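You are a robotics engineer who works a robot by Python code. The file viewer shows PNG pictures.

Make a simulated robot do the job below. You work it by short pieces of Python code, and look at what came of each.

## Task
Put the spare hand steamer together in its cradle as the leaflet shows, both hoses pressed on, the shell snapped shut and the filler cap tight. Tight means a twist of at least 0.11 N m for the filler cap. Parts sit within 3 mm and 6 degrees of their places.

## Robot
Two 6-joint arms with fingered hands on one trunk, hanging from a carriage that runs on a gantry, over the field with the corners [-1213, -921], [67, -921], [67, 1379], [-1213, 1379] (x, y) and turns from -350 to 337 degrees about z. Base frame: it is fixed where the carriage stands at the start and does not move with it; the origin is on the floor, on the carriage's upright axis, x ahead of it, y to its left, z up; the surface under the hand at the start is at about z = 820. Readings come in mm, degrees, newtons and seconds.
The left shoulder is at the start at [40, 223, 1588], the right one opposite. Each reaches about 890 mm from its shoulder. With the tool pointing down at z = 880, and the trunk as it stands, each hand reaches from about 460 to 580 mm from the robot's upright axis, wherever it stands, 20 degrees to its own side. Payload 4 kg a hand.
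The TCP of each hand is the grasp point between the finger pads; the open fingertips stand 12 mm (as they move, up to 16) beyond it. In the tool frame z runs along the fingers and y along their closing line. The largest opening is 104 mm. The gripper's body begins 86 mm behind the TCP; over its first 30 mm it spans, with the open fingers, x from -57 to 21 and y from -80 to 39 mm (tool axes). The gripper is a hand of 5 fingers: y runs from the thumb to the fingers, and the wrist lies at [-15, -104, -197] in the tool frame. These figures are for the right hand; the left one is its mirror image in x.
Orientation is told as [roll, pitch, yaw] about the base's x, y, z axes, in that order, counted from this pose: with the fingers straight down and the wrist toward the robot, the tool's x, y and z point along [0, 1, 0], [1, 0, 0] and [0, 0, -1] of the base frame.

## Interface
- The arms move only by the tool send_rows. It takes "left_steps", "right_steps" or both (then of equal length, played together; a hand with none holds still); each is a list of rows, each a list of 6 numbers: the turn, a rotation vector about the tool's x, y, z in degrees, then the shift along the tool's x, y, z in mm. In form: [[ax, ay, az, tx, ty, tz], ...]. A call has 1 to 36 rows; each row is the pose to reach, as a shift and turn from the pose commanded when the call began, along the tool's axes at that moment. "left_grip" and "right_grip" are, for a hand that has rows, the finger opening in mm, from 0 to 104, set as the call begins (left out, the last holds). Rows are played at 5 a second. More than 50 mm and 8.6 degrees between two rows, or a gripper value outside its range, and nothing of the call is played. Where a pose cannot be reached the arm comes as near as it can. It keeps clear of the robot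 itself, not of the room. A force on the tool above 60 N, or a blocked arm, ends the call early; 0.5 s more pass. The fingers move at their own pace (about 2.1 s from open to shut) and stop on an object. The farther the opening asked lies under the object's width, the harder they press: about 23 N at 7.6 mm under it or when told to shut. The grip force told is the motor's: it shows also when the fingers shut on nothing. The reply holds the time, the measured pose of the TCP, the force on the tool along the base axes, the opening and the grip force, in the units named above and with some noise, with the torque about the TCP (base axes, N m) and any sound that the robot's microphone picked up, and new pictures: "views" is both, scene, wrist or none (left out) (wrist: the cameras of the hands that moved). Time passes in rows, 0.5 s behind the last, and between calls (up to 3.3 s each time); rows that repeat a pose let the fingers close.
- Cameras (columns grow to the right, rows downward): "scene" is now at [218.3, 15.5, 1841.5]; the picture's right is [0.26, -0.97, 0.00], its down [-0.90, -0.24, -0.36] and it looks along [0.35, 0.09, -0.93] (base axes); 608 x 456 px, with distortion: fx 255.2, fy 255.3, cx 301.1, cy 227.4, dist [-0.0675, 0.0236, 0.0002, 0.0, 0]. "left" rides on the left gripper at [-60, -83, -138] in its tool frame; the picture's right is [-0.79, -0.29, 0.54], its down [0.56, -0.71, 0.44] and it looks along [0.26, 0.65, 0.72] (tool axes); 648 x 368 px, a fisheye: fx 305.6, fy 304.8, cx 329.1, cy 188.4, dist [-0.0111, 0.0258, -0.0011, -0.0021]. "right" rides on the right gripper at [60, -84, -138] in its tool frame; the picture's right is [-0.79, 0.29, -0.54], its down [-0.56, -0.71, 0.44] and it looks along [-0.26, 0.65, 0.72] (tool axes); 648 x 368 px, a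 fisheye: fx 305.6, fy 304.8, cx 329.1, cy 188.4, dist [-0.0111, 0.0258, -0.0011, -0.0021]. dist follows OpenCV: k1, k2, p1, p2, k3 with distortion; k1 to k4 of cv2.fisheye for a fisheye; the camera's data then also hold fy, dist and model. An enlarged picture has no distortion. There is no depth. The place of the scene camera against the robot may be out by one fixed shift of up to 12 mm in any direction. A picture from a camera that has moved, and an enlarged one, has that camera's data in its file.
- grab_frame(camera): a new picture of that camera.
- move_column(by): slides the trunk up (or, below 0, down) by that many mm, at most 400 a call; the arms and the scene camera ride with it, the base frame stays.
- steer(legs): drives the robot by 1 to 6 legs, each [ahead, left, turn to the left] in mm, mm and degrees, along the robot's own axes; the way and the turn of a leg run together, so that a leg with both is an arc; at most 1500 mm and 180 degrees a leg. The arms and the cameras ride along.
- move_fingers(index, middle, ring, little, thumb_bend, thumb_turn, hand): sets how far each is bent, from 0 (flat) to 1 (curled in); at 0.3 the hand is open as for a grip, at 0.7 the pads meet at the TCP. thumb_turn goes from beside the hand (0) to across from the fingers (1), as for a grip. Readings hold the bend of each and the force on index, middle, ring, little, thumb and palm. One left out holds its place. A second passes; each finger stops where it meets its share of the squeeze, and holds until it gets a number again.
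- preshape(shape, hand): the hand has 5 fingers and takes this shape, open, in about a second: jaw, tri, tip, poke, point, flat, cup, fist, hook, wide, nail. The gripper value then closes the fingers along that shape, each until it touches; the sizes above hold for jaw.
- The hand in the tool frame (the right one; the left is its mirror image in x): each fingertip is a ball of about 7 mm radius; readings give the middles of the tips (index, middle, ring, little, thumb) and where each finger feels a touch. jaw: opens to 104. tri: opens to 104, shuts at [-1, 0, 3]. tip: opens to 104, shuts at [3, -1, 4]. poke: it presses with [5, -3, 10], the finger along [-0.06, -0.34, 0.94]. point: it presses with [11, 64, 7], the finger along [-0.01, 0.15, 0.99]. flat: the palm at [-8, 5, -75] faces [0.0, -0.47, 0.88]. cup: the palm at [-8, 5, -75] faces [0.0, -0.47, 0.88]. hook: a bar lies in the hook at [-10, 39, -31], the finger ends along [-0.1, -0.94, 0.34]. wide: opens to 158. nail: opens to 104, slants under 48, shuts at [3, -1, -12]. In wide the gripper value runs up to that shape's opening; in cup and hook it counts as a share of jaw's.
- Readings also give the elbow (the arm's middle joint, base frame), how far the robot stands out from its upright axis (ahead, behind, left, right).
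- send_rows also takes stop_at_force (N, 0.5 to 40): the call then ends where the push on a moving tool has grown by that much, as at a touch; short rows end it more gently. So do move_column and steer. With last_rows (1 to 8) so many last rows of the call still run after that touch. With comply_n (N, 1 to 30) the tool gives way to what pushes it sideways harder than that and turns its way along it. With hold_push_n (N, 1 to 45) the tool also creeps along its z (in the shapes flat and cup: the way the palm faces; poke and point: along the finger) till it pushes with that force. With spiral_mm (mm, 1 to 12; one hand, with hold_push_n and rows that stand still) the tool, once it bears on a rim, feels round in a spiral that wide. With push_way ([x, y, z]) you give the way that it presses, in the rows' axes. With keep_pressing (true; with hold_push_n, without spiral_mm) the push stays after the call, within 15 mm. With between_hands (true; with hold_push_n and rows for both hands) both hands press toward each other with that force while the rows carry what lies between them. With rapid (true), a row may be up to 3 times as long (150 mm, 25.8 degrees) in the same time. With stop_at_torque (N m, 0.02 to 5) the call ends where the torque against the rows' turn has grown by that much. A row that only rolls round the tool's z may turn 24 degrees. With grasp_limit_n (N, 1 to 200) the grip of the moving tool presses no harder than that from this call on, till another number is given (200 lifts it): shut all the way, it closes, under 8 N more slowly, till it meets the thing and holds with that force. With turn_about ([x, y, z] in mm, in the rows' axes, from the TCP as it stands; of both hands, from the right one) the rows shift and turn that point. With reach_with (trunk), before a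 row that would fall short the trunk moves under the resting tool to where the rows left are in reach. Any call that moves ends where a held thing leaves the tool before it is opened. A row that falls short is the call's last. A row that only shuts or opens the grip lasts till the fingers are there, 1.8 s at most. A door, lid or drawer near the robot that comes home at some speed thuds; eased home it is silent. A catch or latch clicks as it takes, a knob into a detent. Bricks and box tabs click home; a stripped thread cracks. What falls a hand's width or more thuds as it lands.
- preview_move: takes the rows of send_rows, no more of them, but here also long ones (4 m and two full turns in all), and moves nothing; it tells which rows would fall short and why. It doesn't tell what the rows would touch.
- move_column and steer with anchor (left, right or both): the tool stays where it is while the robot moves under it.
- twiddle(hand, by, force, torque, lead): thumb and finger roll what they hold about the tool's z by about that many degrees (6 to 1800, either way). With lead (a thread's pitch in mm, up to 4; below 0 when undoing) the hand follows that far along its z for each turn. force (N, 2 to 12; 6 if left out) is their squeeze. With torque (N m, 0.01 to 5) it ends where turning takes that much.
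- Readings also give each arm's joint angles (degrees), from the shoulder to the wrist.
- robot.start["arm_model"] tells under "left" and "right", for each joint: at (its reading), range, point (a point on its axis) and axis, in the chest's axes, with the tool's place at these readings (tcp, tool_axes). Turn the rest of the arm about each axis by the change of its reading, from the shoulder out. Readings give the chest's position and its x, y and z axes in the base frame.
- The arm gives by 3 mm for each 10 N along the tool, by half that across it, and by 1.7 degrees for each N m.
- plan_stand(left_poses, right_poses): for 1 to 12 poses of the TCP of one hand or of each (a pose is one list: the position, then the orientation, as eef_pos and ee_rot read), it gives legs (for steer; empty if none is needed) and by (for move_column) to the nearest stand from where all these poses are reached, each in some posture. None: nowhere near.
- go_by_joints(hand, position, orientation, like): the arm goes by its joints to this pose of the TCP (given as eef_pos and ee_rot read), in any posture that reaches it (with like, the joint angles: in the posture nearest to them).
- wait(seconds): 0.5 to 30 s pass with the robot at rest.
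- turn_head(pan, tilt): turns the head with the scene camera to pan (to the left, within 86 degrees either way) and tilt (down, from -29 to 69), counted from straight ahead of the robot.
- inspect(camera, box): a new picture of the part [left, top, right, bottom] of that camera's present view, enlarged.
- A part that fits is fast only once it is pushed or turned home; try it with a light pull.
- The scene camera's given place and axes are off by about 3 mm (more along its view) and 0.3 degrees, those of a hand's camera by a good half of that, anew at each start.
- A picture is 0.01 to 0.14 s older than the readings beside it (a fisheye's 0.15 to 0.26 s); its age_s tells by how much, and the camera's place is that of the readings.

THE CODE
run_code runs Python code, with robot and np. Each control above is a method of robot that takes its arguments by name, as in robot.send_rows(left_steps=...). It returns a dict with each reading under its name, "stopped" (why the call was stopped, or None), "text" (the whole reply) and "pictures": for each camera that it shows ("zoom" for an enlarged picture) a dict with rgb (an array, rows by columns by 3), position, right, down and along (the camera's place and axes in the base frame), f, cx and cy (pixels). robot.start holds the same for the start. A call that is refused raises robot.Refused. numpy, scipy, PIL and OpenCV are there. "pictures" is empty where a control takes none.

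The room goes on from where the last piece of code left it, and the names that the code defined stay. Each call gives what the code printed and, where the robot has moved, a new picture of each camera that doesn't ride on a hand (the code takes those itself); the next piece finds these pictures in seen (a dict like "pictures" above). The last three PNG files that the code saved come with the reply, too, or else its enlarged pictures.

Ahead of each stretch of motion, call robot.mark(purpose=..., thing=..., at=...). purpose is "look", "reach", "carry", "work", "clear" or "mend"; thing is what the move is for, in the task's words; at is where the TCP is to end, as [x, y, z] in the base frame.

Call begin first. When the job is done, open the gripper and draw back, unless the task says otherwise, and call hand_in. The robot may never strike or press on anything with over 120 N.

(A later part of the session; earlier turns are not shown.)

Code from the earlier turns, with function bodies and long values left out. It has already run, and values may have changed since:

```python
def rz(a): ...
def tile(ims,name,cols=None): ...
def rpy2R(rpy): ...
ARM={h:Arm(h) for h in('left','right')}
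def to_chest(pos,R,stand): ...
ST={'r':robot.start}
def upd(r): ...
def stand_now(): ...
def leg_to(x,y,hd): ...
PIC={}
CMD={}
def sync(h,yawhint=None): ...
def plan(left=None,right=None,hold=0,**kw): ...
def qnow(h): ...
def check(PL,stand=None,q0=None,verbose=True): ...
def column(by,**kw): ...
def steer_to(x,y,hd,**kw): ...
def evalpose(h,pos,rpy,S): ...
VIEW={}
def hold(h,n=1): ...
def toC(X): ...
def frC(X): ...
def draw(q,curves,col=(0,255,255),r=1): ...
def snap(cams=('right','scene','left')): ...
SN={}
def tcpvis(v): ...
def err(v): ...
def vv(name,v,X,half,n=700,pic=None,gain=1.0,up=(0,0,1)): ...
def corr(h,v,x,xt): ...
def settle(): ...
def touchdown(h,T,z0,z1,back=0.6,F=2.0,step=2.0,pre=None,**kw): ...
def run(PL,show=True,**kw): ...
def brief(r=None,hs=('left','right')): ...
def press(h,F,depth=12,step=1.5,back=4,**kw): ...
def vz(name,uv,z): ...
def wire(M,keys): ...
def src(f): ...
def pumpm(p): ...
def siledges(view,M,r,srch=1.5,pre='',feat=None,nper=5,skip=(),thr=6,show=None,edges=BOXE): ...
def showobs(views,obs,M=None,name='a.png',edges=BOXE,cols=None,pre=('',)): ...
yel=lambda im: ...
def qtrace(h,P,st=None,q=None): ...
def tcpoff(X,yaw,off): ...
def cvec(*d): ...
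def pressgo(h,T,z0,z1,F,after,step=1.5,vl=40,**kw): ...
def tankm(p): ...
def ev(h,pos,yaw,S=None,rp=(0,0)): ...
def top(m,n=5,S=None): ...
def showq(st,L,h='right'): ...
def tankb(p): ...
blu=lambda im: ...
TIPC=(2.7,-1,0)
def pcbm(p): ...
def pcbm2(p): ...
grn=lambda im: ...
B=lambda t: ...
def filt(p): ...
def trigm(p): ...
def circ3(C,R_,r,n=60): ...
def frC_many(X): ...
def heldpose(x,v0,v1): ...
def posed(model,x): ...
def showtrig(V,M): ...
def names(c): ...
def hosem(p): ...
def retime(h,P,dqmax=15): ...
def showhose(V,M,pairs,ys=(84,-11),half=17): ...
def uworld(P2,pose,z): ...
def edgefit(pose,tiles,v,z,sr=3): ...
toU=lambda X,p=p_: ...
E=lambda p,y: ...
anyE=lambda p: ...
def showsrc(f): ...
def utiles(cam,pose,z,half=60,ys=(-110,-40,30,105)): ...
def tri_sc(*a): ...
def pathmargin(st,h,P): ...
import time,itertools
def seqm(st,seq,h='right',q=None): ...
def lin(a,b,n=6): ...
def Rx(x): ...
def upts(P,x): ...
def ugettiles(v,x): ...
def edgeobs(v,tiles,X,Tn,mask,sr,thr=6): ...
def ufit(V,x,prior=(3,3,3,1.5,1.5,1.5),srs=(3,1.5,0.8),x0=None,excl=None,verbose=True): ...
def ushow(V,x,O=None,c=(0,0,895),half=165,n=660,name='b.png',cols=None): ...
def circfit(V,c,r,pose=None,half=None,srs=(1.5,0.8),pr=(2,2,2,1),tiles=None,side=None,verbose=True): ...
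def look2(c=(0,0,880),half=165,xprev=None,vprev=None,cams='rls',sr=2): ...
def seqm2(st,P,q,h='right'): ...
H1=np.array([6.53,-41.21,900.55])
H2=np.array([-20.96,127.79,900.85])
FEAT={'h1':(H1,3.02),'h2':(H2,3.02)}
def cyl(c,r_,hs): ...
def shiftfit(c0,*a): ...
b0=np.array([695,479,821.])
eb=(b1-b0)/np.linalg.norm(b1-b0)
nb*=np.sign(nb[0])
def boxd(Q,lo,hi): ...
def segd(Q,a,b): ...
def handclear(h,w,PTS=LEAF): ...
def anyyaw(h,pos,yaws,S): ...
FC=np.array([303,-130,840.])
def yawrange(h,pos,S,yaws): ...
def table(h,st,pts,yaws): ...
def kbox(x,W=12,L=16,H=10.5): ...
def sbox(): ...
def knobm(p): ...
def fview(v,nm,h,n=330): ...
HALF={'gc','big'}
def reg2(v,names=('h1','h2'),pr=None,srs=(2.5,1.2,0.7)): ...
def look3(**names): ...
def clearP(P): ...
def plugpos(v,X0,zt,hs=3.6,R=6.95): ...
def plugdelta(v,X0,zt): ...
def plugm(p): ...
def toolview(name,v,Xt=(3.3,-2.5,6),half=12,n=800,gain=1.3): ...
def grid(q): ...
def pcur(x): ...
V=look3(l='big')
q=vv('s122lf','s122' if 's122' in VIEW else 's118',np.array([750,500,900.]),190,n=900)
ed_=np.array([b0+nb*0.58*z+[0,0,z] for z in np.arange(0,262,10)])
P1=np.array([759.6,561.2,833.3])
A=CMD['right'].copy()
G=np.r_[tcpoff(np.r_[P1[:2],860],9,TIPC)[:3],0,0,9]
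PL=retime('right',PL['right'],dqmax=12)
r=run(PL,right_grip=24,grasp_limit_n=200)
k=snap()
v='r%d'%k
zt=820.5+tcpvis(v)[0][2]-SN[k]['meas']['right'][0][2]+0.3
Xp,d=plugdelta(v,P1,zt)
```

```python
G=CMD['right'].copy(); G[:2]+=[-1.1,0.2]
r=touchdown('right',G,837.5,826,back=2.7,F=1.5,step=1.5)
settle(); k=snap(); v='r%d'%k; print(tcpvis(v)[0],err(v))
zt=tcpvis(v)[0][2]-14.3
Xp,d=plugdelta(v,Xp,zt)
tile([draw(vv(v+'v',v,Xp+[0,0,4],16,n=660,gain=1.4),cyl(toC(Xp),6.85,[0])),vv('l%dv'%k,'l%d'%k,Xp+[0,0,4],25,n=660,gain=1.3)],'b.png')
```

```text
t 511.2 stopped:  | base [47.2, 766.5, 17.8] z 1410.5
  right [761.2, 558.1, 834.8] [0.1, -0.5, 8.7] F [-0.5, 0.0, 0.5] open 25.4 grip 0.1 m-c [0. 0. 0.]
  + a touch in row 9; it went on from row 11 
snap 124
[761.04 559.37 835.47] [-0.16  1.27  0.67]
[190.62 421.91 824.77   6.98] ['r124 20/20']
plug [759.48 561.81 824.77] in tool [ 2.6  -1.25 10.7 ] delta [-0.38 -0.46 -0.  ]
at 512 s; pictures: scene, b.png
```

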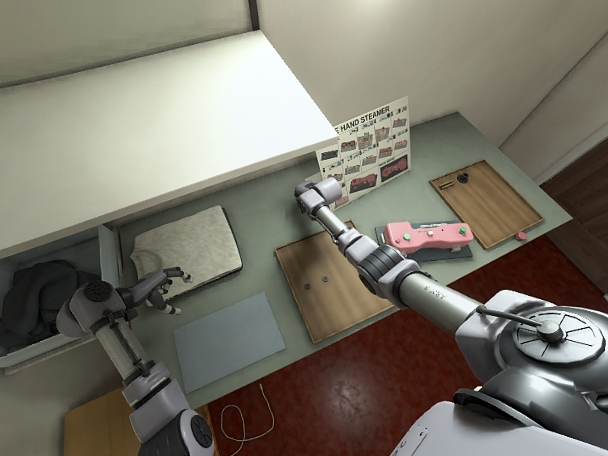

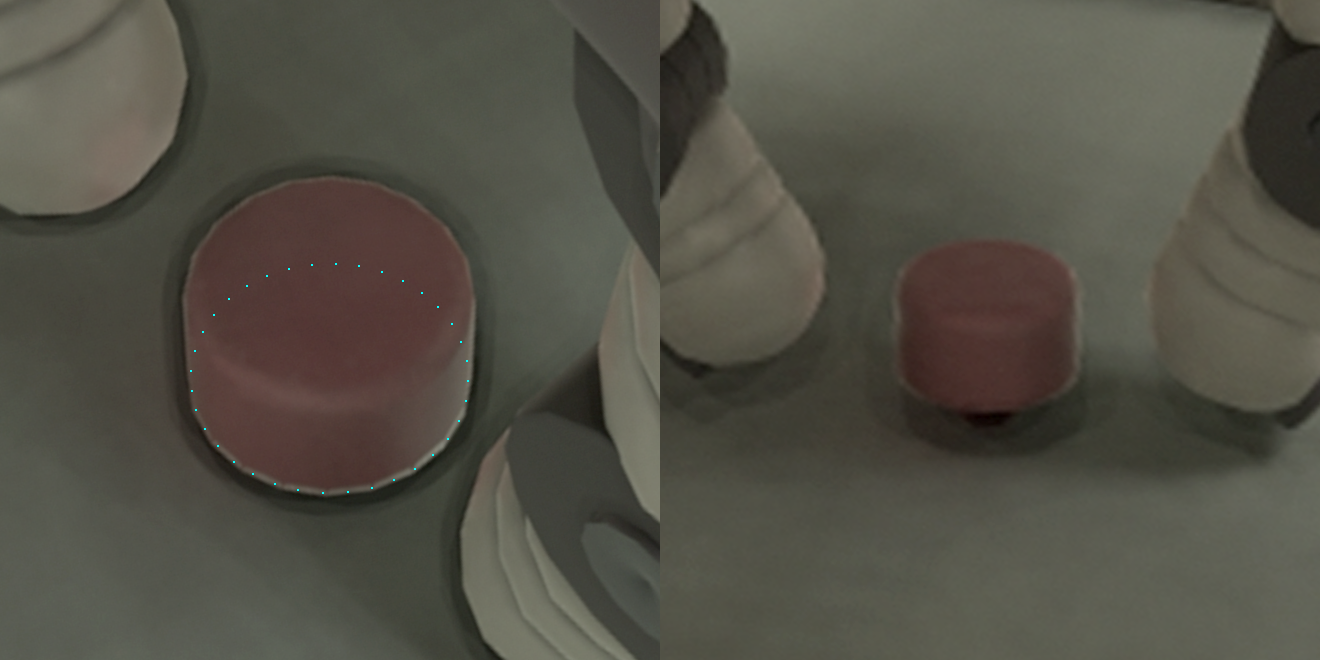

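```python
r=run({'right':np.array([CMD['right']-[0,0,0.4,0,0,0]])},right_grip=2,grasp_limit_n=8)
settle(); k=snap(); v='r%d'%k; vP=v; print(tcpvis(v)[0],err(v)); brief(hs=['right'])
p,R=tcpvis(v); y,TL=circfit([v],toC(p+R@np.array([2.9,-2.6,10.5])),6.95,pr=(3,3,0.2,0.05),side=1,srs=(1.5,1,0.6)); Xp=frC(y[:3]); print('in tool',R.T@(Xp-p))
XPl=np.r_[y[:3]-[0,0,4.3],0,0,0]
tile([draw(vv(v+'v',v,Xp+[0,0,4],16,n=660,gain=1.4),cyl(y[:3],6.95,[0,7.2])),vv('l%dv'%k,'l%d'%k,Xp+[0,0,4],16,n=660,gain=1.4)],'b.png')
A=CMD['right'].copy(); Bh=corr('right',v,XPl,np.r_[H1[:2],911,0,0,115-A[5]]); print(Bh)
for y1,y2 in[(30,85),(40,95)]:
    PL=plan(right=[A+[-3,3,22,0,0,0],np.r_[670,585,895,0,0,y1],np.r_[545,420,942,0,0,y2],Bh+[8,20,18,0,0,-2],Bh],blend=40,vl=35); PL=retime('right',PL['right'],dqmax=11); print(y1,y2,clearP(PL['right']),end=' '); check(PL)
print(PL['right'].round(0))
```

```text
t 513.2 stopped:  | base [47.2, 766.5, 17.8] z 1410.5
  right [761.2, 558.5, 834.4] [0.1, -0.5, 8.7] F [1.2, 0.5, 0.1] open 10.0 grip 7.8 m-c [0.  0.4 0. ]
  + right_touch [[5.1, 7.9, 3.9], None, None, None, [0.1, -6.1, 3.3]]
snap 125
[761.04 559.48 835.46] [-0.16  1.38  1.06]
t 513.7 stopped:  | base [47.2, 766.5, 17.8] z 1410.6
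  right [761.3, 558.5, 834.4] [0.1, -0.5, 8.7] F [-0.3, 0.9, -0.1] open 9.7 grip 8.4 m-c [0.1 0.4 0. ]
  + right_mean force [-0.07, 0.22, 0.58]
  + right_touch [[5.1, 7.5, 3.6], None, None, None, [1.4, -6.3, 3.0]]
[190.78 420.8  824.96   6.95] ['r125 5/10']
in tool [ 1.44 -1.62 10.49]
[436.77 183.41 924.74   0.1   -0.5  115.  ]
30 85 11 right rows 21 margins [48. 36. 27. 49. 16. 32.] err 0.0 maxdq 11 qend [  -3.   64.   47.   96.  -99. -140.] elbow [ 270.  280. 1257.] wrist [ 496.   94. 1121.]
40 95 11 right rows 22 margins [50. 36. 27. 52. 16. 32.] err 0.0 maxdq 10 qend [  -3.   64.   47.   96.  -99. -140.] elbow [ 270.  280. 1257.] wrist [ 496.   94. 1121.]
[[758. 560. 845.   0.  -0.  10.]
 [744. 565. 861.   0.  -0.  14.]
 [724. 570. 871.   0.  -0.  21.]
 [704. 576. 880.   0.  -0.  28.]
 [683. 580. 889.   0.  -0.  35.]
 [665. 575. 897.   0.  -0.  42.]
 [648. 556. 903.   0.  -0.  50.]
 [632. 534. 909.   0.  -0.  57.]
 [615. 513. 916.   0.   0.  64.]
 [599. 491. 922.   0.   0.  71.]
 [583. 470. 928.   0.  -0.  78.]
 [566. 448. 934.   0.  -0.  86.]
 [549. 424. 940.   0.  -0.  93.]
 [533. 394. 942.   0.  -0.  97.]
 [519. 364. 942.   0.  -0. 100.]
 [505. 333. 942.   0.  -0. 102.]
 [491. 303. 942.   0.  -0. 105.]
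 [477. 273. 943.   0.  -0. 107.]
 [463. 242. 943.   0.  -0. 110.]
 [449. 212. 940.   0.  -0. 112.]
 [440. 192. 931.   0.  -0. 114.]
 [437. 183. 925.   0.  -1. 115.]]
at 514 s; pictures: scene, b.png
```

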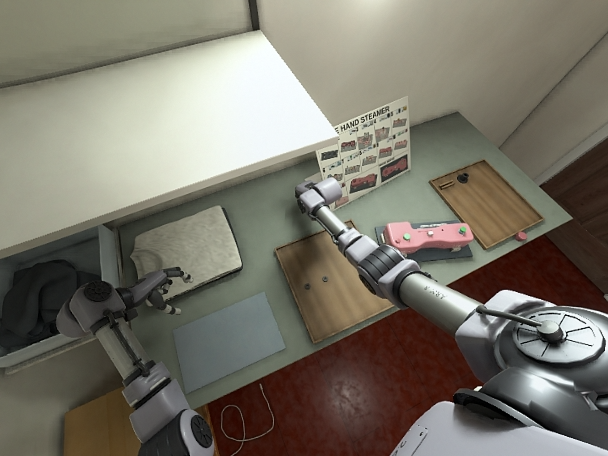

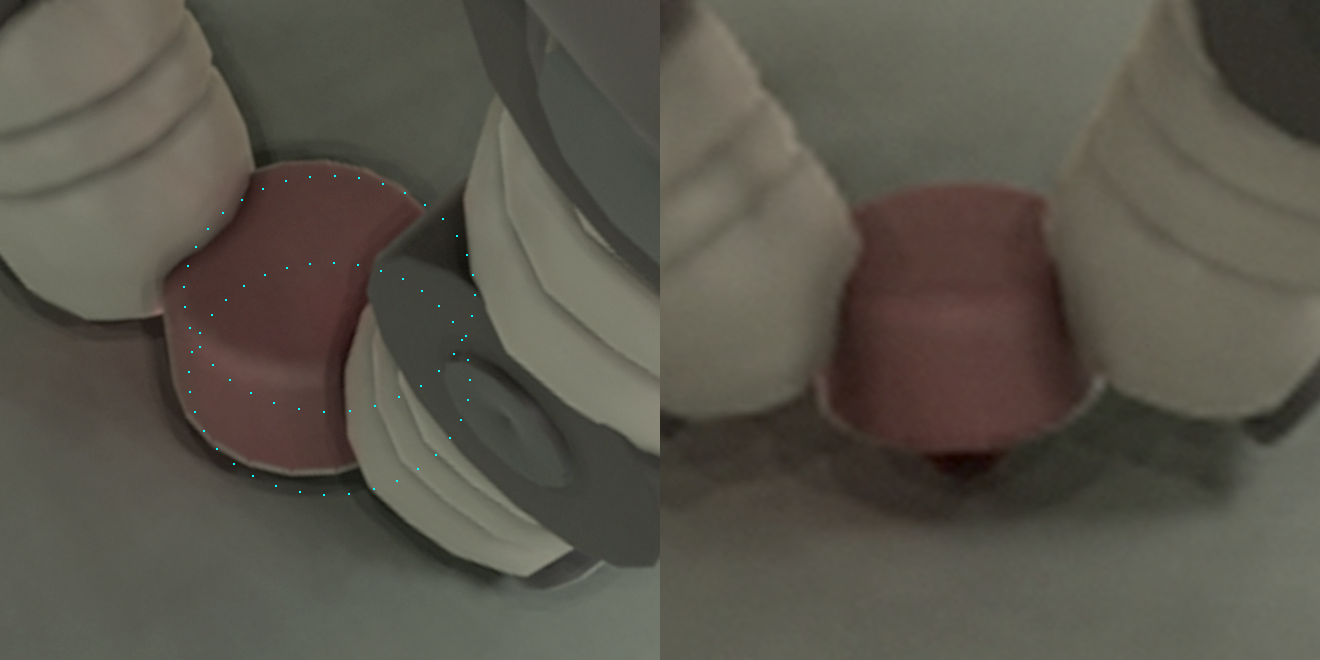

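```python
X0=vz('r125v',(311,360),Xp[2]); y,TL=circfit([vP],X0,6.95,pr=(1,1,0.2,0.05),side=1,srs=(0.7,0.5)); Xp=frC(y[:3]); p,R=tcpvis(vP); print('in tool',R.T@(Xp-p))
XPl=np.r_[y[:3]-[0,0,4.3],0,0,0]; Bh=corr('right',vP,XPl,np.r_[H1[:2],911,0,0,115-A[5]]); print(Bh)
PL=plan(right=[A+[-3,3,22,0,0,0],np.r_[670,585,895,0,0,34],np.r_[545,420,942,0,0,90],Bh+[8,20,18,0,0,-2],Bh],blend=40,vl=35); PL=retime('right',PL['right'],dqmax=11)
P=np.r_[[A+[0,0,4,0,0,0]],PL['right']]; print(clearP(P))
robot.mark(purpose='carry',thing='red plug',at=[float(Bh[0]),float(Bh[1]),913.0])
r=run({'right':P}); settle()
V=look3(r='h1',s='big p2',l='h1 p2 gc'); xp=heldpose(XPl,vP,V[0]); print(xp.round(2),H1)
tile([draw(vv(v+'v',v,frC(H1+[0,0,11]),17,n=660),pcur(xp)+cyl(H1,3,[0])) for v in V],'b.png')
```

```text
[192.   421.65 824.96   6.95] ['r125 16/16']
in tool [ 1.64 -0.15 10.5 ]
[437.57 182.15 924.74   0.1   -0.5  115.  ]
11
t 518.4 stopped:  | base [47.2, 766.5, 17.8] z 1410.6
  right [438.4, 181.5, 927.4] [0.2, -0.8, 115.1] F [0.3, 1.1, -0.2] open 9.7 grip 7.3 m-c [ 0.8 -0.7  2.7]
  + right_touch [[5.6, 7.0, 3.7], None, None, None, [0.8, -6.6, 3.3]]
snap 126
r126 no features
s126 [ 0.69  0.42  0.23  0.01 -0.1   0.09] ['big 19/19', 'p2 14/18']
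l126 [ 0.67  0.89 -1.04 -0.01 -0.   -0.03] ['h1 26/33', 'p2 16/16', 'gc 8/11']
[  7.22 -43.59 911.89   0.37   0.03 106.53] [  6.53 -41.21 900.55]
at 519 s; pictures: scene, b.png
```

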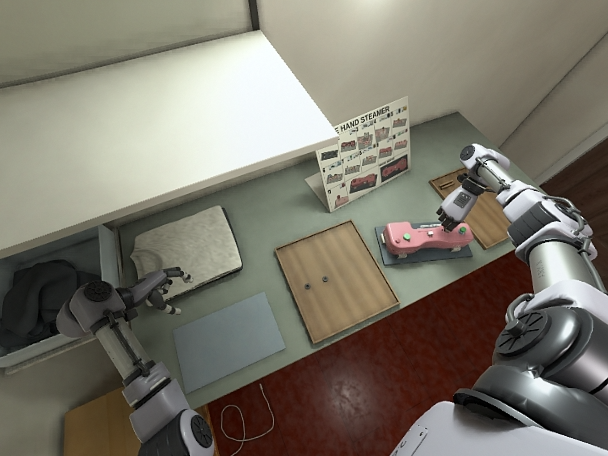

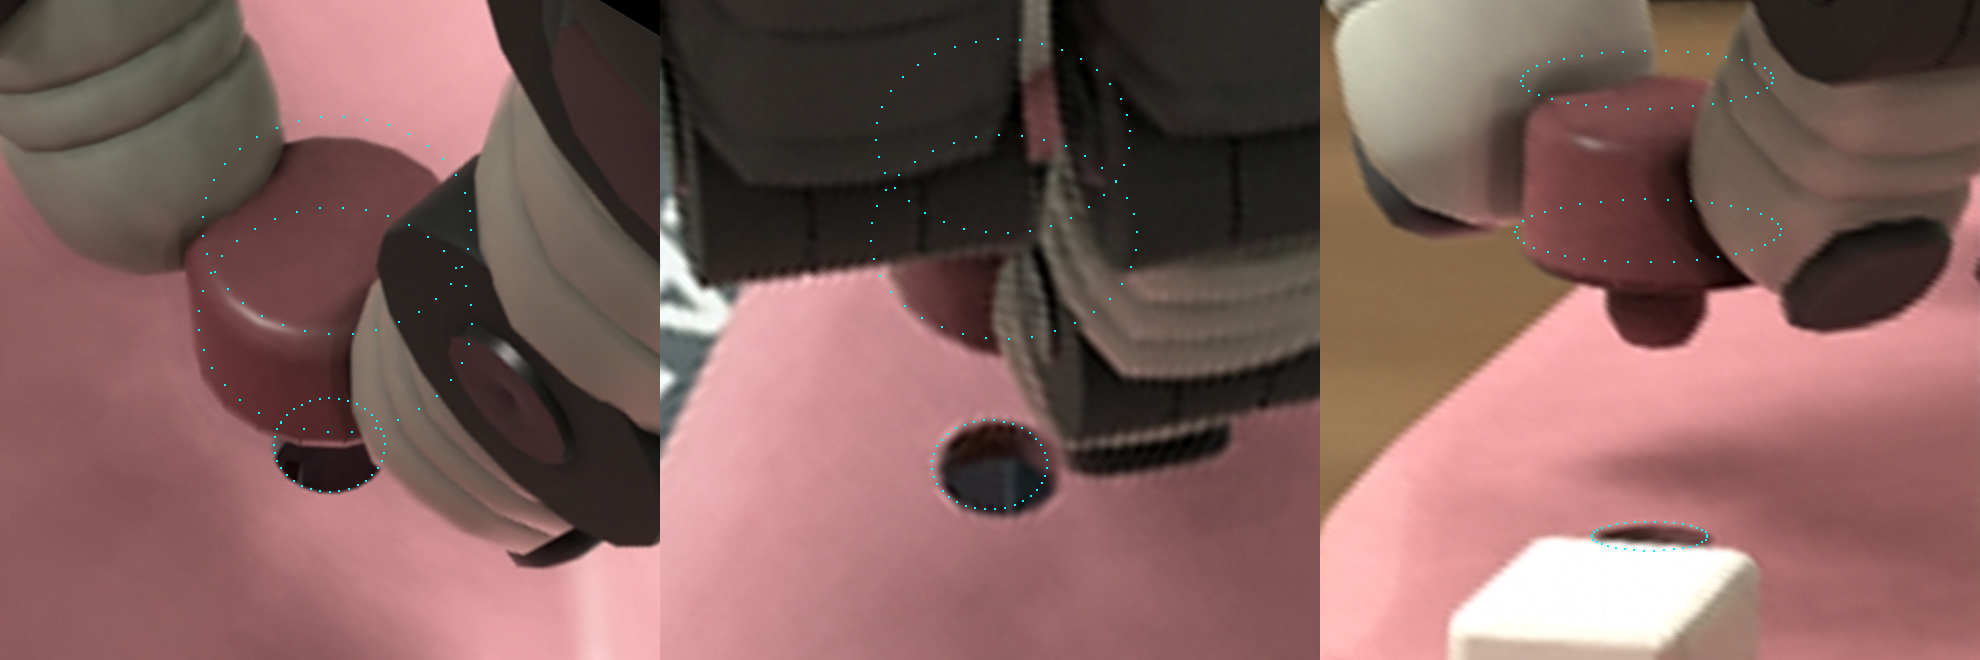

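```python
c1=shiftfit(xp[:3],('r126v',-1,9),('s126v',2,8),('l126v',4,27)); print(c1,H1)
d=H1-c1; T=CMD['right'].copy(); T[:3]+=cvec(d[0],d[1],0); T[2]+=d[2]+2.2
r=run({'right':lin(CMD['right'],T,2)}); settle()
vprev=V[0]; V=look3(r='big',s='big p2',l='p2 gc')
x_=np.r_[H1+[0,0,2.2],0,0,0]; print(heldpose(np.r_[c1,0,0,0],vprev,V[0]).round(2))
tile([draw(vv(v+'v',v,frC(H1+[0,0,7]),14,n=660),pcur(x_)+cyl(H1,3,[0])) for v in V],'b.png')
```

```text
res [-0.04  0.19 -0.01  0.31 -0.12 -0.32]
[  7.14 -43.63 910.78] [  6.53 -41.21 900.55]
t 519.7 stopped:  | base [47.2, 766.5, 17.8] z 1410.5
  right [439.8, 183.8, 920.3] [0.2, -0.4, 115.0] F [-0.1, 0.4, -0.2] open 9.7 grip 7.8 m-c [ 2.  -0.8  3.6]
  + right_touch [[4.9, 7.1, 3.9], None, None, None, [0.6, -5.4, 2.5]]
snap 127
r127 [-1.63 -1.64  0.02  0.    0.04  0.01] ['big 15/19']
s127 [ 0.66  0.47  0.22  0.01 -0.08  0.11] ['big 19/19', 'p2 16/18']
l127 [ 0.55  0.75 -0.94  0.01 -0.01 -0.02] ['p2 17/18', 'gc 10/11']
[  7.22 -41.31 904.62   0.01  -0.08  -0.09]
at 520 s; pictures: scene, b.png
```

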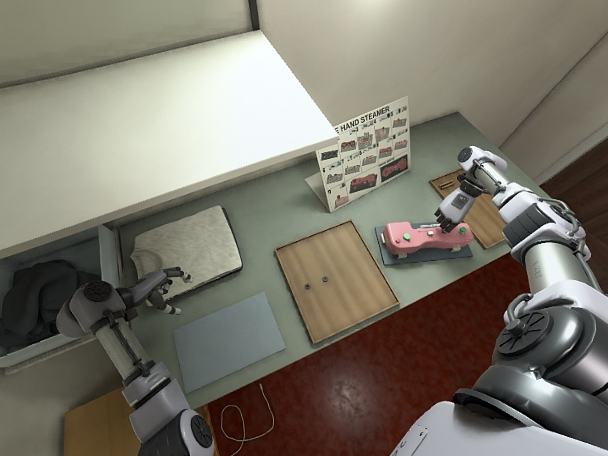

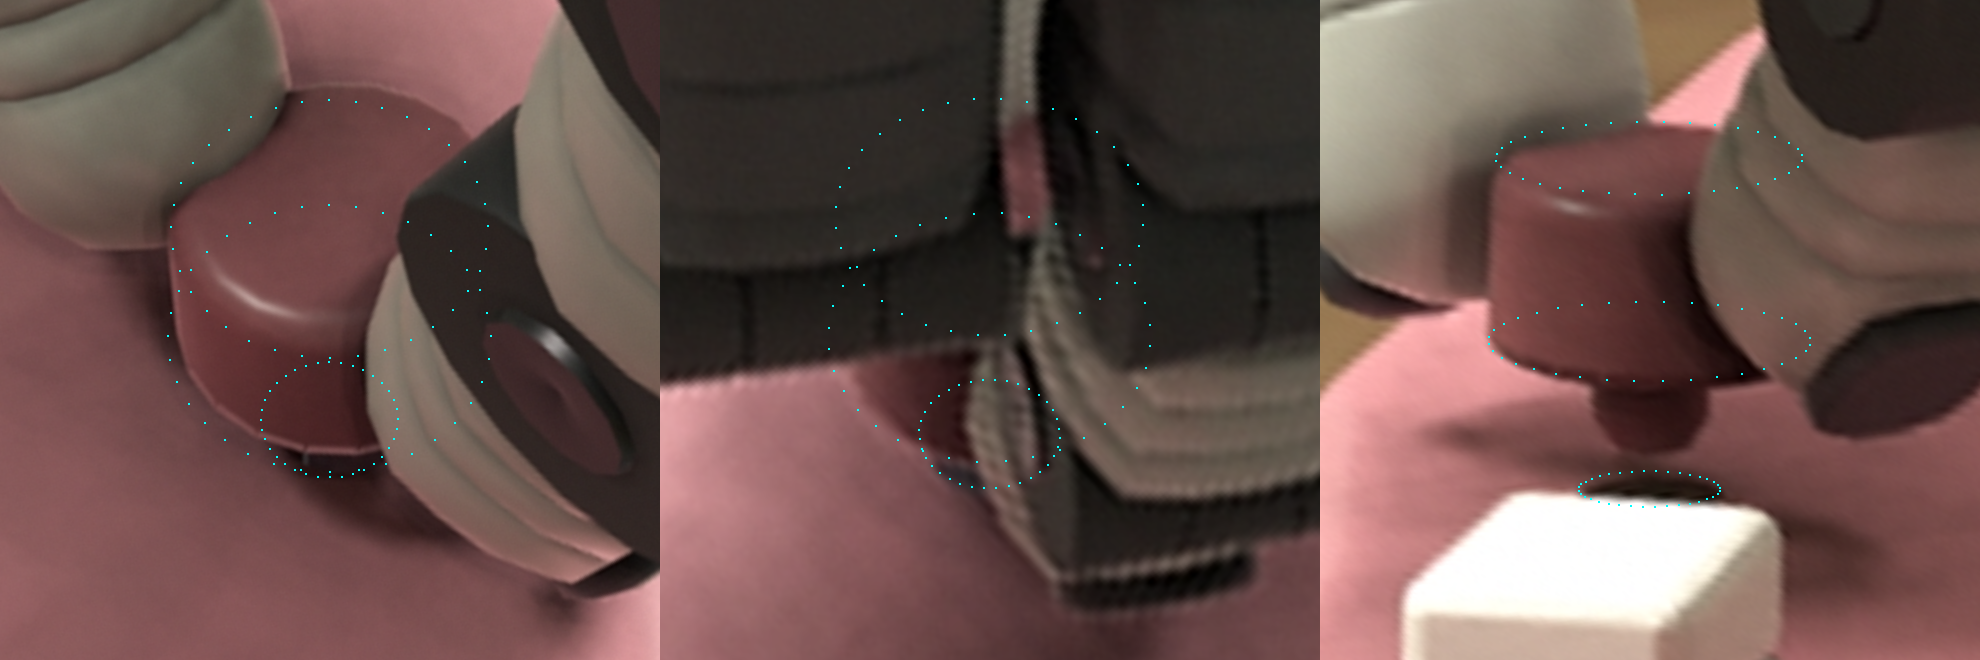

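```python
T=CMD['right'].copy(); T[:3]+=cvec(-0.1,-0.4,0)
robot.mark(purpose='work',thing='red plug',at=[float(T[0]),float(T[1]),913.0])
r=run({'right':lin(T,T-[0,0,9,0,0,0],9)},stop_at_force=2.5); settle(); brief(hs=['right'])
V=look3(r='big',l='p2 gc')
tile([draw(vv(v+'v',v,frC(H1+[0,0,4]),13,n=800),pcur(np.r_[H1-[0,0,4.3],0,0,0])) for v in V],'b.png')
```

```text
t 522.3 stopped: stopped in row 8 (right hand): the force on the tool changed by as much as was asked; the commanded pose now l | base [47.2, 766.5, 17.8] z 1410.5
  right [438.6, 182.3, 914.3] [0.4, -0.4, 115.0] F [0.0, 0.5, 0.5] open 9.7 grip 7.4 m-c [0. 0. 0.]
  + right_touch [[4.7, 7.3, 4.2], None, None, None, [1.6, -5.9, 4.3]]
t 522.8 stopped:  | base [47.2, 766.5, 17.8] z 1410.5
  right [438.6, 182.4, 914.3] [0.4, -0.4, 115.0] F [-0.2, 0.8, 0.1] open 9.7 grip 7.7 m-c [0.  0.1 0. ]
  + right_mean force [0.35, 0.54, 0.69]
  + right_touch [[5.0, 7.1, 4.1], None, None, None, [0.6, -6.8, 3.4]]
snap 128
r128 [-1.7  -1.04 -2.23  0.    0.03  0.01] ['big 14/19']
l128 [ 0.49  0.63 -0.83  0.02 -0.01 -0.01] ['p2 17/18', 'gc 9/11']
at 523 s; pictures: scene, b.png
```

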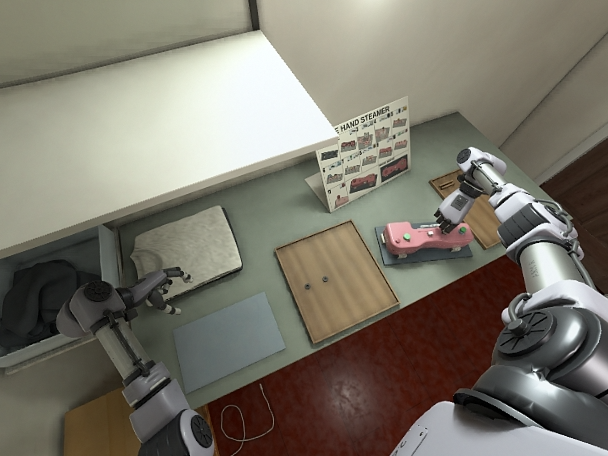

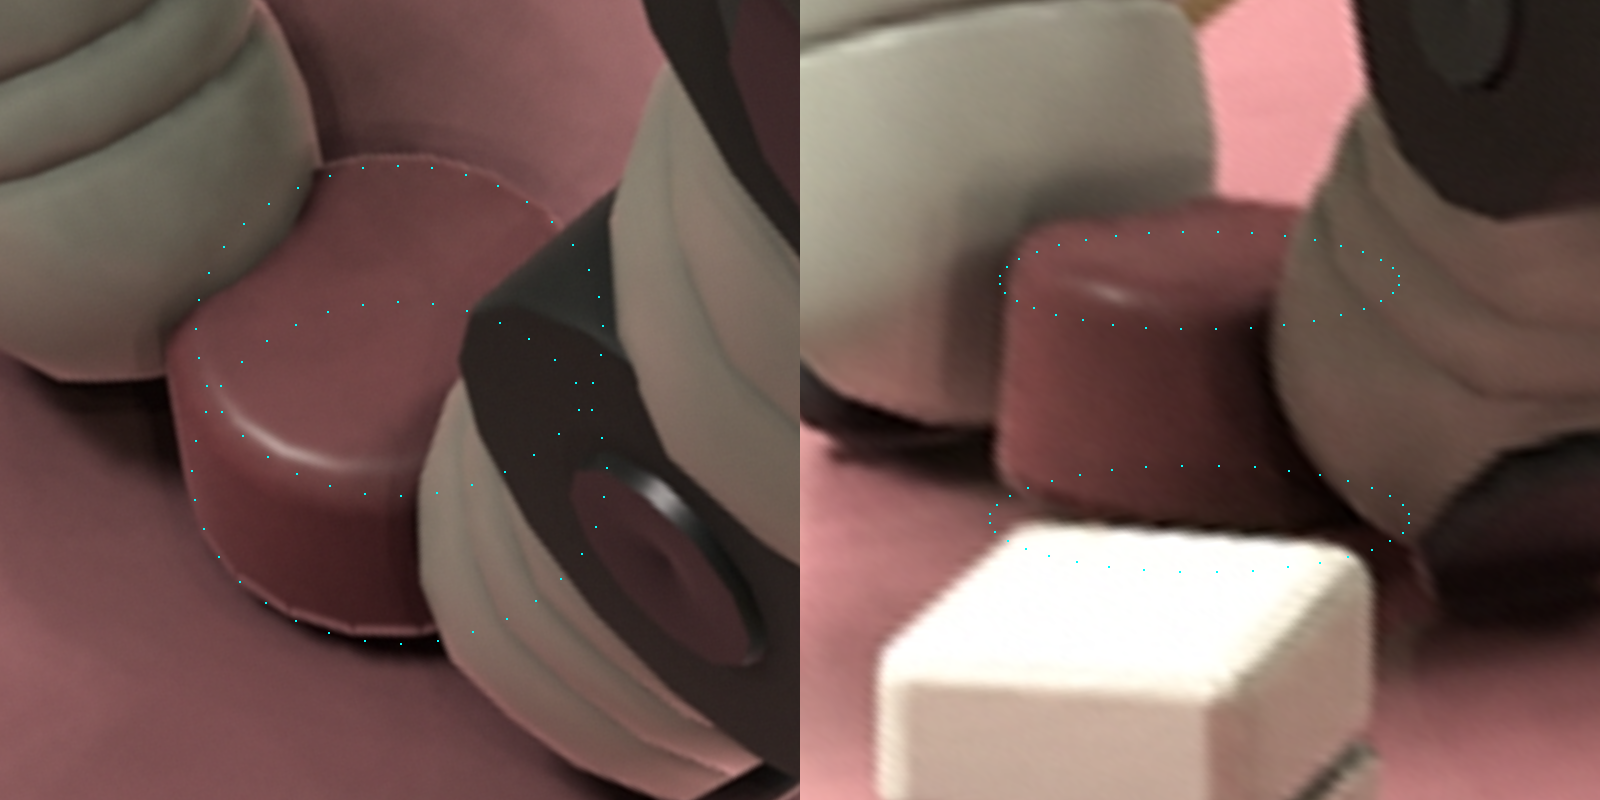

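```python
T=CMD['right'].copy()
r=run({'right':np.array([T+[0,0,0.4,0,0,0]])},right_grip=19,show=False)
r=run({'right':lin(T,T+[0,0,12.5,0,0,0],2)}); settle()
V=look3(r='big',l='p2 gc')
tile([draw(vv(v+'v',v,frC(H1+[0,0,6]),16,n=800),pcur(np.r_[H1-[0,0,4.3],0,0,0])) for v in V],'b.png')
```

```text
t 524.9 stopped:  | base [47.2, 766.5, 17.8] z 1410.5
  right [439.1, 183.8, 926.9] [0.4, -0.4, 115.0] F [0.2, -0.1, -0.5] open 19.5 grip 0.3 m-c [0.5 1.5 0.1]
snap 129
r129 no features
l129 [ 0.42  0.53 -0.73  0.02 -0.01 -0.01] ['p2 15/16', 'gc 8/11']
at 525 s; pictures: scene, b.png
```

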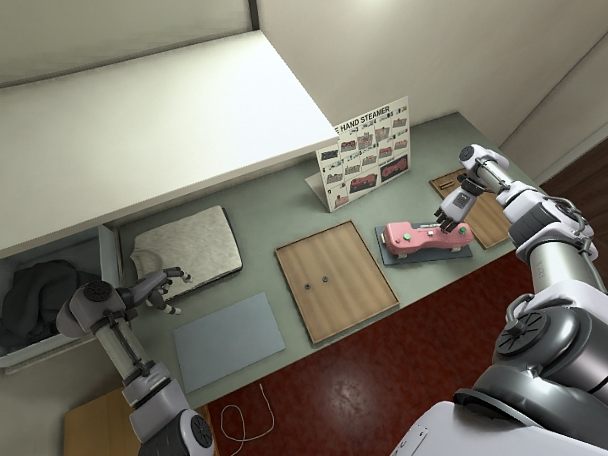

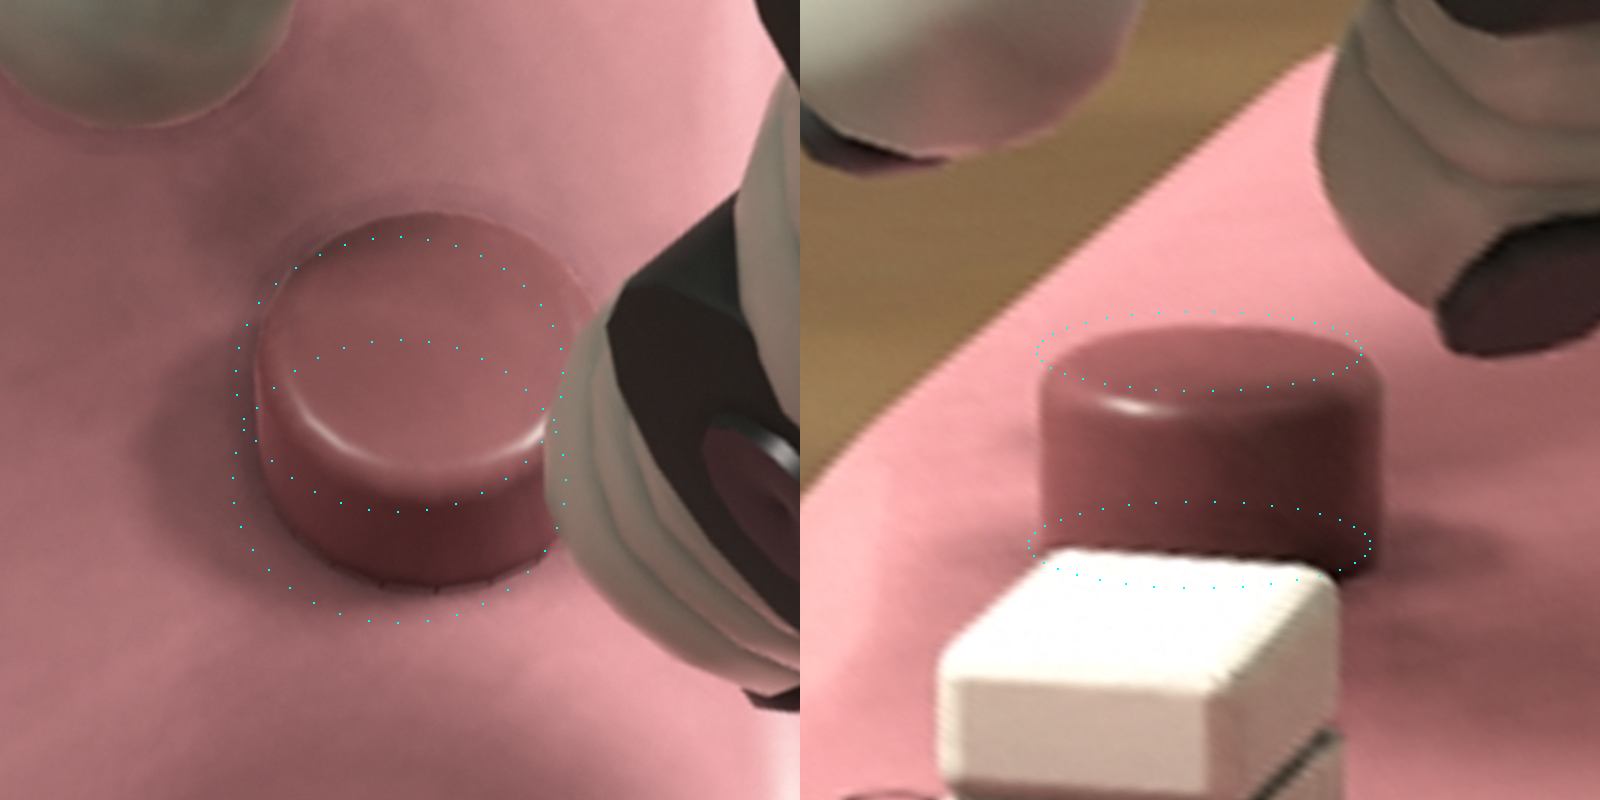

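```python
T=CMD['right'].copy(); T[:2]+=[0.8,1.0]
r=run({'right':np.array([T])},right_grip=0,grasp_limit_n=12,show=False)
if r['right_opening']>1.5: r=run(hold('right',1),right_grip=0,show=False)
r=press('right',14,depth=19.5,step=1.5,back=14); print([l for l in r['text'].split('\n') if 'heard' in l or 'touch in' in l or 'stopped' in l])
settle(); V=look3(l='p2 gc',s='big p2')
tile([draw(vv(V[0]+'v',V[0],frC(H1+[0,0,6]),20,n=600),pcur(np.r_[H1-[0,0,4.3],0,0,0])),vv(V[1]+'fc',V[1],FC-[0,0,8],45,n=600),vv(V[0]+'fc',V[0],FC-[0,0,8],45,n=600)],'b.png')
print([k for k in PIC if 'cap' in k])
```

```text
t 529.5 stopped:  | base [47.2, 766.5, 17.8] z 1410.5
  right [440.0, 184.6, 935.1] [0.6, -0.8, 115.1] F [-0.3, 0.4, -0.3] open 0.0 grip 12.1 m-c [0. 0. 0.]
  + a touch in row 8; it went on from row 14 
  + heard snap
['a touch in row 8; it went on from row 14', 'heard: snap']
snap 130
l130 [ 0.44  0.45 -0.63  0.02 -0.01 -0.  ] ['p2 18/18', 'gc 9/11']
s130 [ 0.71  0.59  0.28  0.01 -0.09  0.09] ['big 17/19', 'p2 16/18']
['s1_cap', 's1_gcap', 'l1_cap', 's2_cap', 's2_gcap', 'l8_cap', 's9_gcap', 'l9_gcap', 'r72_cap']
at 530 s; pictures: scene, b.png
```

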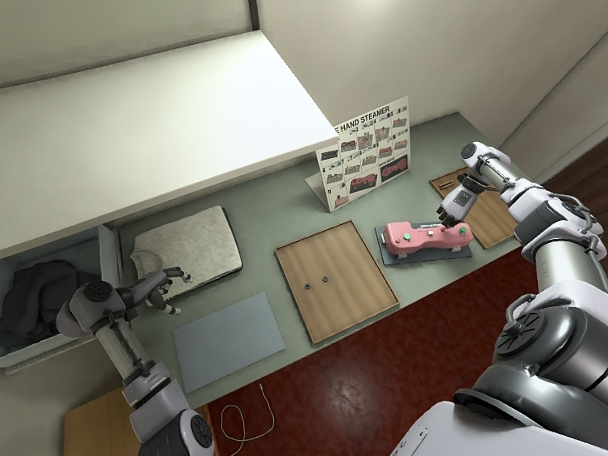

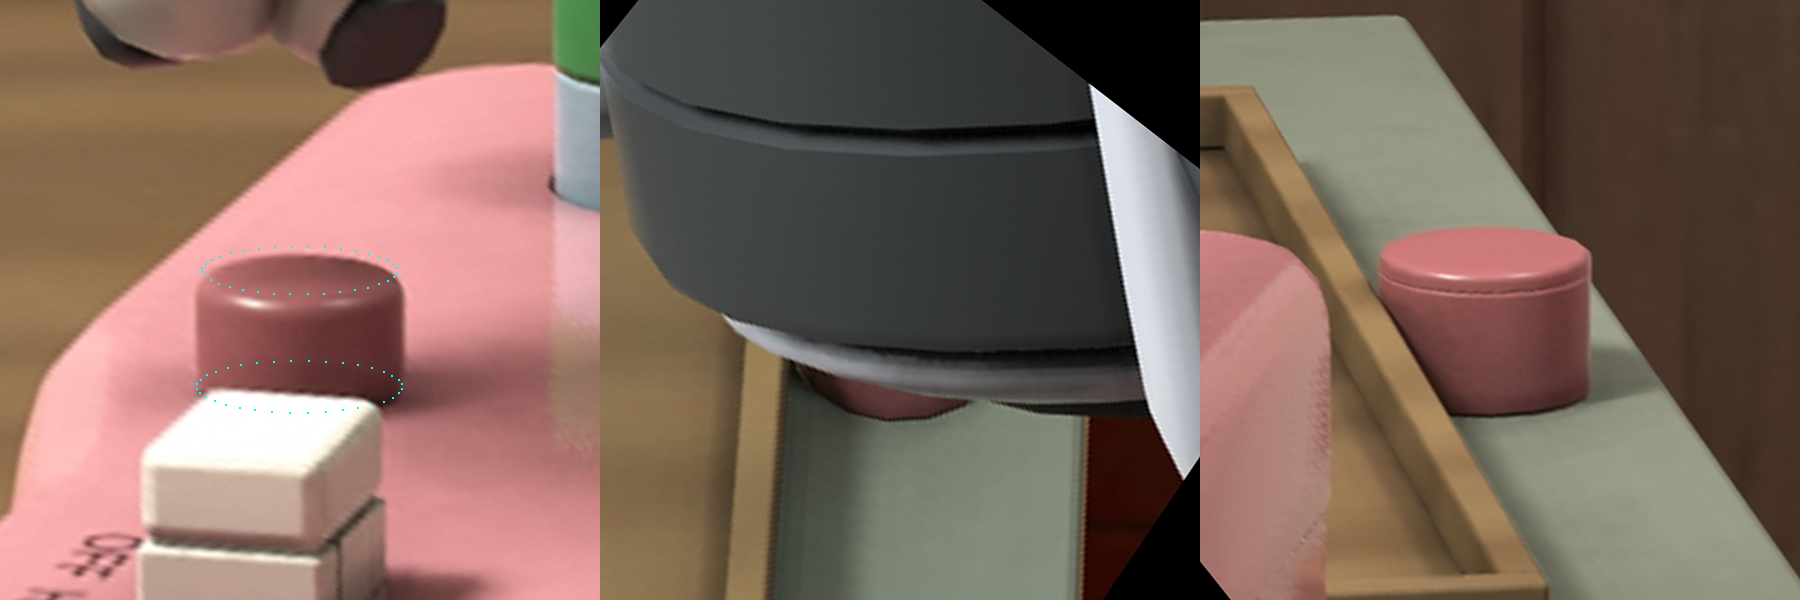

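```python
t0=time.time()
NECK=frC([-5.3,-105,918]); 
S18=np.array([(x,y,hd,z) for x in(-190,-150,-110,-70,-30,10,50) for y in range(100,551,50) for hd in range(-20,41,10) for z in(1411,1450,1490)],float); S=S18
YW=np.arange(-140,161,20); M=np.array([evalpose('right',NECK,(0,0,y),S)[0] for y in YW])
mp=ev('right',np.r_[FC[:2],838],100,S); mp2=ev('right',np.r_[FC[:2],838],-100,S)
def runlen(col,thr):
    best=(0,0,0); i=0
    while i<len(col):
        if col[i]>=thr:
            j=i
            while j+1<len(col) and col[j+1]>=thr: j+=1
            if YW[j]-YW[i]>best[0]: best=(int(YW[j]-YW[i]),int(YW[j]),int(YW[i]))
            i=j+1
        else: i+=1
    return best
out=[]
for j in range(len(S)):
    if max(mp[j],mp2[j])>=8: out.append((runlen(M[:,j],10),runlen(M[:,j],18),S[j].astype(int).tolist(),round(mp[j]),round(mp2[j])))
out.sort(key=lambda o:(-o[0][0],-o[1][0]))
for o in out[:15]: print(o)
print('any pick'); o2=sorted([(runlen(M[:,j],10),runlen(M[:,j],18),S[j].astype(int).tolist(),round(mp[j]),round(mp2[j])) for j in range(len(S))],key=lambda o:(-o[0][0],-o[1][0]))
for o in o2[:8]: print(o)
print(time.time()-t0)
```

```text
((280, 140, -140), (120, 100, -20), [-110, 400, 10, 1490], -99, 34)
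((260, 140, -120), (200, 120, -80), [-190, 250, 30, 1490], 6, 23)
((260, 140, -120), (200, 120, -80), [-190, 300, 30, 1490], -99, 28)
((260, 140, -120), (200, 100, -100), [-150, 350, 20, 1490], -99, 31)
((260, 120, -140), (200, 100, -100), [-110, 450, 10, 1490], -99, 26)
((260, 120, -140), (200, 80, -120), [-30, 550, 0, 1490], -99, 9)
((260, 160, -100), (180, 120, -60), [-190, 150, 40, 1490], 34, 15)
((260, 120, -140), (180, 100, -80), [-190, 400, 30, 1490], -99, 29)
((260, 140, -120), (120, 100, -20), [-150, 300, 20, 1490], -99, 26)
((260, 120, -140), (120, 80, -40), [10, 550, -10, 1490], -99, 9)
((260, 140, -120), (100, 0, -100), [-110, 500, 20, 1490], -99, 22)
((240, 120, -120), (200, 120, -80), [-190, 350, 30, 1490], -99, 34)
((240, 100, -140), (200, 100, -100), [-190, 450, 20, 1450], -99, 26)
((240, 140, -100), (200, 120, -80), [-150, 300, 30, 1490], -99, 27)
((240, 140, -100), (200, 120, -80), [-150, 350, 30, 1490], -99, 34)
any pick
((280, 140, -140), (120, 100, -20), [-110, 400, 10, 1490], -99, 34)
((260, 140, -120), (200, 120, -80), [-190, 250, 30, 1490], 6, 23)
((260, 140, -120), (200, 120, -80), [-190, 300, 30, 1490], -99, 28)
((260, 140, -120), (200, 100, -100), [-150, 350, 20, 1490], -99, 31)
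((260, 120, -140), (200, 100, -100), [-110, 450, 10, 1490], -99, 26)
((260, 120, -140), (200, 80, -120), [-30, 550, 0, 1490], -99, 9)
((260, 160, -100), (180, 120, -60), [-190, 150, 40, 1490], 34, 15)
((260, 120, -140), (180, 100, -80), [-190, 400, 30, 1490], -99, 29)
3.547771453857422
at 530 s; pictures: none, as the robot has not moved
```

```python
S19=np.array([(x,y,hd,z) for x in range(-250,-129,20) for y in range(75,276,25) for hd in range(25,51,5) for z in(1470,1490,1510)],float); S=S19
YW=np.arange(-120,171,10); M=np.array([evalpose('right',NECK,(0,0,y),S)[0] for y in YW]); mp=ev('right',np.r_[FC[:2],838],100,S)
out=[(runlen(M[:,j],10),runlen(M[:,j],16),S[j].astype(int).tolist(),round(mp[j])) for j in range(len(S)) if mp[j]>=18]
out.sort(key=lambda o:-(o[0][0]+o[1][0]))
for o in out[:8]: print(o)
table('right',tuple(out[0][2]),[('neck',NECK)],list(range(-120,171,20)))
check({'left':np.array([CMD['left']])})
```

```text
((280, 170, -110), (240, 160, -80), [-210, 150, 50, 1510], 28)
((280, 170, -110), (240, 160, -80), [-190, 75, 50, 1510], 23)
((280, 160, -120), (240, 150, -90), [-190, 175, 40, 1510], 31)
((290, 170, -120), (230, 140, -90), [-170, 200, 35, 1510], 31)
((280, 160, -120), (230, 150, -80), [-210, 125, 50, 1510], 28)
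((280, 160, -120), (230, 150, -80), [-190, 75, 45, 1490], 26)
((270, 160, -110), (240, 150, -90), [-190, 100, 45, 1510], 30)
((280, 160, -120), (230, 150, -80), [-190, 125, 45, 1510], 31)
(-210, 150, 50, 1510) yaws [-120, -100, -80, -60, -40, -20, 0, 20, 40, 60, 80, 100, 120, 140, 160]
neck   9/4-105 | 11/4-103 | 17/4 -97 | 26/4 -88 | 36/1 -77 | 40/1 -65 | 38/4 -53 | 27/4 -42 | 21/4 -36 | 21/4 -36 | 30/4 -45 | 45/4 -60 | 37/4 -77 | 24/4 -90 | 16/4 -98
left rows 1 margins [ 99.  16.  51. 127.  21. 143.] err 0.0 maxdq 0 qend [ 33.  -5.  71.  37. -94. -29.] elbow [ 229. 1027. 1140.] wrist [ 521. 1158. 1146.]
at 530 s; pictures: none, as the robot has not moved
```

```python
T=CMD['right'].copy(); PL=plan(right=[T+[-5,8,22,0,0,-5]],vl=20); check(PL)
robot.mark(purpose='clear',thing='red plug',at=[float(T[0]-5),float(T[1]+8),float(T[2]+22)])
r=run(PL,right_grip=20,grasp_limit_n=200)
print(leg_to(-190,175,40))
# where the right hand and the left wrist pass during the arc
x0,y0,h0=ST['r']['robot x, y, heading']; lg=leg_to(-190,175,40); rel=lambda X:(np.array(X[:2])-[x0,y0])@rz(h0)[:2,:2]
pos=np.array([x0,y0],float); hd=h0; tr=[]
for i in range(100):
    pos=pos+rz(hd+lg[2]/200)[:2,:2]@np.array(lg[:2])/100; hd+=lg[2]/100
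    if i%20==19: tr.append((pos.round(),(pos+rz(hd)[:2,:2]@rel(CMD['right'])).round(),(pos+rz(hd)[:2,:2]@rel([521,1158])).round()))
for t in tr: print(t)
```

```text
right rows 2 margins [47. 73. 34. 48. 20. 38.] err 0.0 maxdq 9 qend [ -19.   74.   58.  116.  -90. -132.] elbow [ 253.  252. 1310.] wrist [ 488.   98. 1153.]
t 530.9 stopped:  | base [47.2, 766.5, 17.8] z 1410.5
  right [435.1, 193.6, 955.2] [0.6, -0.6, 110.3] F [-0.4, 0.8, -0.3] open 17.4 grip 0.0 m-c [ 0.1  1.  -1.9]
[-496.6224225372365, -405.7359354428771, 22.2]
(array([-18., 656.]), array([413., 114.]), array([ 424., 1083.]))
(array([-75., 541.]), array([397.,  34.]), array([ 333., 1001.]))
(array([-123.,  422.]), array([387., -47.]), array([248., 912.]))
(array([-161.,  300.]), array([ 383., -128.]), array([171., 817.]))
(array([-190.,  175.]), array([ 386., -210.]), array([101., 716.]))
at 531 s; pictures: scene
```

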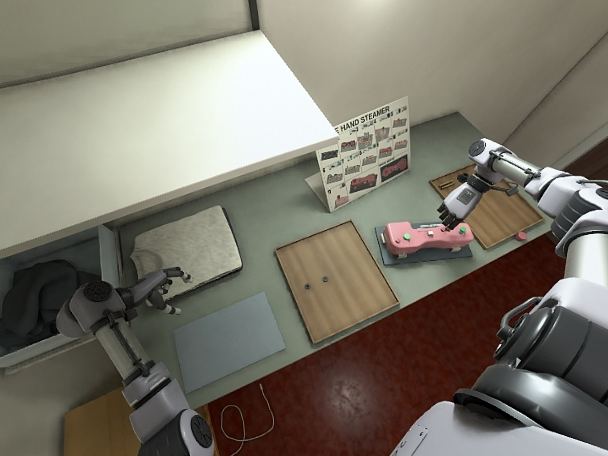

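```python
robot.mark(purpose='reach',thing='filler cap',at=[float(FC[0]),float(FC[1]),838.0])
r=steer_to(-190,175,40)
st=stand_now(); q=qnow('right')
for dz in(0,50,100):
    s2=st+[0,0,0,dz]; p_,R_=to_chest(CMD['right'][:3],rpy2R(CMD['right'][3:]),s2); q,e=ARM['right'].ik(p_,R_,q); print(dz,e.round(1),ARM['right'].margin(q).round(0))
```

```text
t 534.7 stopped:  | base [-185.8, 180.3, 40.0] z 1410.8
  left [182.7, 598.4, 971.8] [-28.0, 3.8, -8.0] F [-0.4, 0.6, 0.4] open 71.8 grip 0.1 m-c [0. 0. 0.]
  right [387.4, -209.3, 956.4] [0.6, -0.7, 132.4] F [-0.4, 0.6, 0.9] open 19.9 grip 0.0 m-c [0. 0. 0.]
0 0.0 [46. 73. 39. 47. 25. 40.]
50 0.0 [63. 85. 26. 66. 19. 35.]
100 31.5 [90. 74. -8. 94. 15. 16.]
at 535 s; pictures: scene
```

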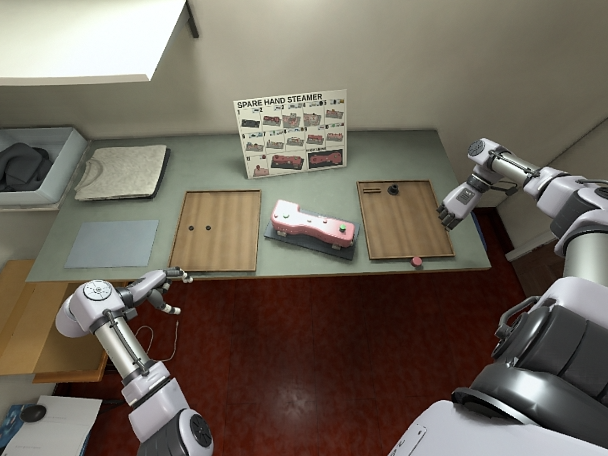

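```python
r=column(99); upd(robot.preshape(shape='tri',hand='right')); settle(); sync('right'); sync('left'); brief()
FEAT['p1']=(H1.copy(),6.9); HALF.add('p1')
k=snap(); V=['s%d'%k,'l%d'%k]
for v in V: reg2(v,['big','p1','p2','gc'],srs=(1.5,1.5,1.2,0.7))
tile([vv(v+'nk',v,frC([-5.5,-105,909]),18,n=500) for v in V]+[vv(v+'fc',v,FC-[0,0,8],26,n=500) for v in V],'b.png')
tile([vv(v+'all',v,frC([0,0,880]),165,n=950) for v in V],'c.png')
```

```text
t 536.5 stopped:  | base [-185.9, 179.9, 40.0] z 1509.4
  left [182.6, 599.6, 1071.4] [-28.0, 3.8, -7.9] F [0.4, -0.3, -0.7] open 71.8 grip 0.2 m-c [0. 0. 0.]
  right [386.3, -209.0, 1054.6] [0.6, -0.7, 132.4] F [0.8, -0.7, -0.2] open 19.9 grip 0.0 m-c [0. 0. 0.]
t 537.9 stopped:  | base [-185.8, 179.9, 40.0] z 1509.4
  left [182.7, 599.6, 1071.7] [-28.0, 3.8, -7.9] F [1.1, 0.4, 0.8] open 71.8 grip 0.1 m-c [0. 0. 0.]
  right [386.3, -209.1, 1054.9] [0.6, -0.7, 132.4] F [0.2, -0.9, 0.4] open 97.1 grip 0.1 m-c [0. 0. 0.]
  + left_mean force [-0.19, -0.1, -0.33]
  + right_mean force [0.11, 0.24, -0.3]
snap 131
s131 [-0.12 -0.33  0.11 -0.07  0.01  0.03] ['big 19/19', 'p1 18/18', 'p2 19/19', 'gc 18/18']
l131 [-0.83  0.91 -0.07 -0.01  0.06 -0.01] ['big 14/18', 'p1 18/18', 'p2 19/19', 'gc 17/17']
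at 540 s; pictures: scene, b.png, c.png
```

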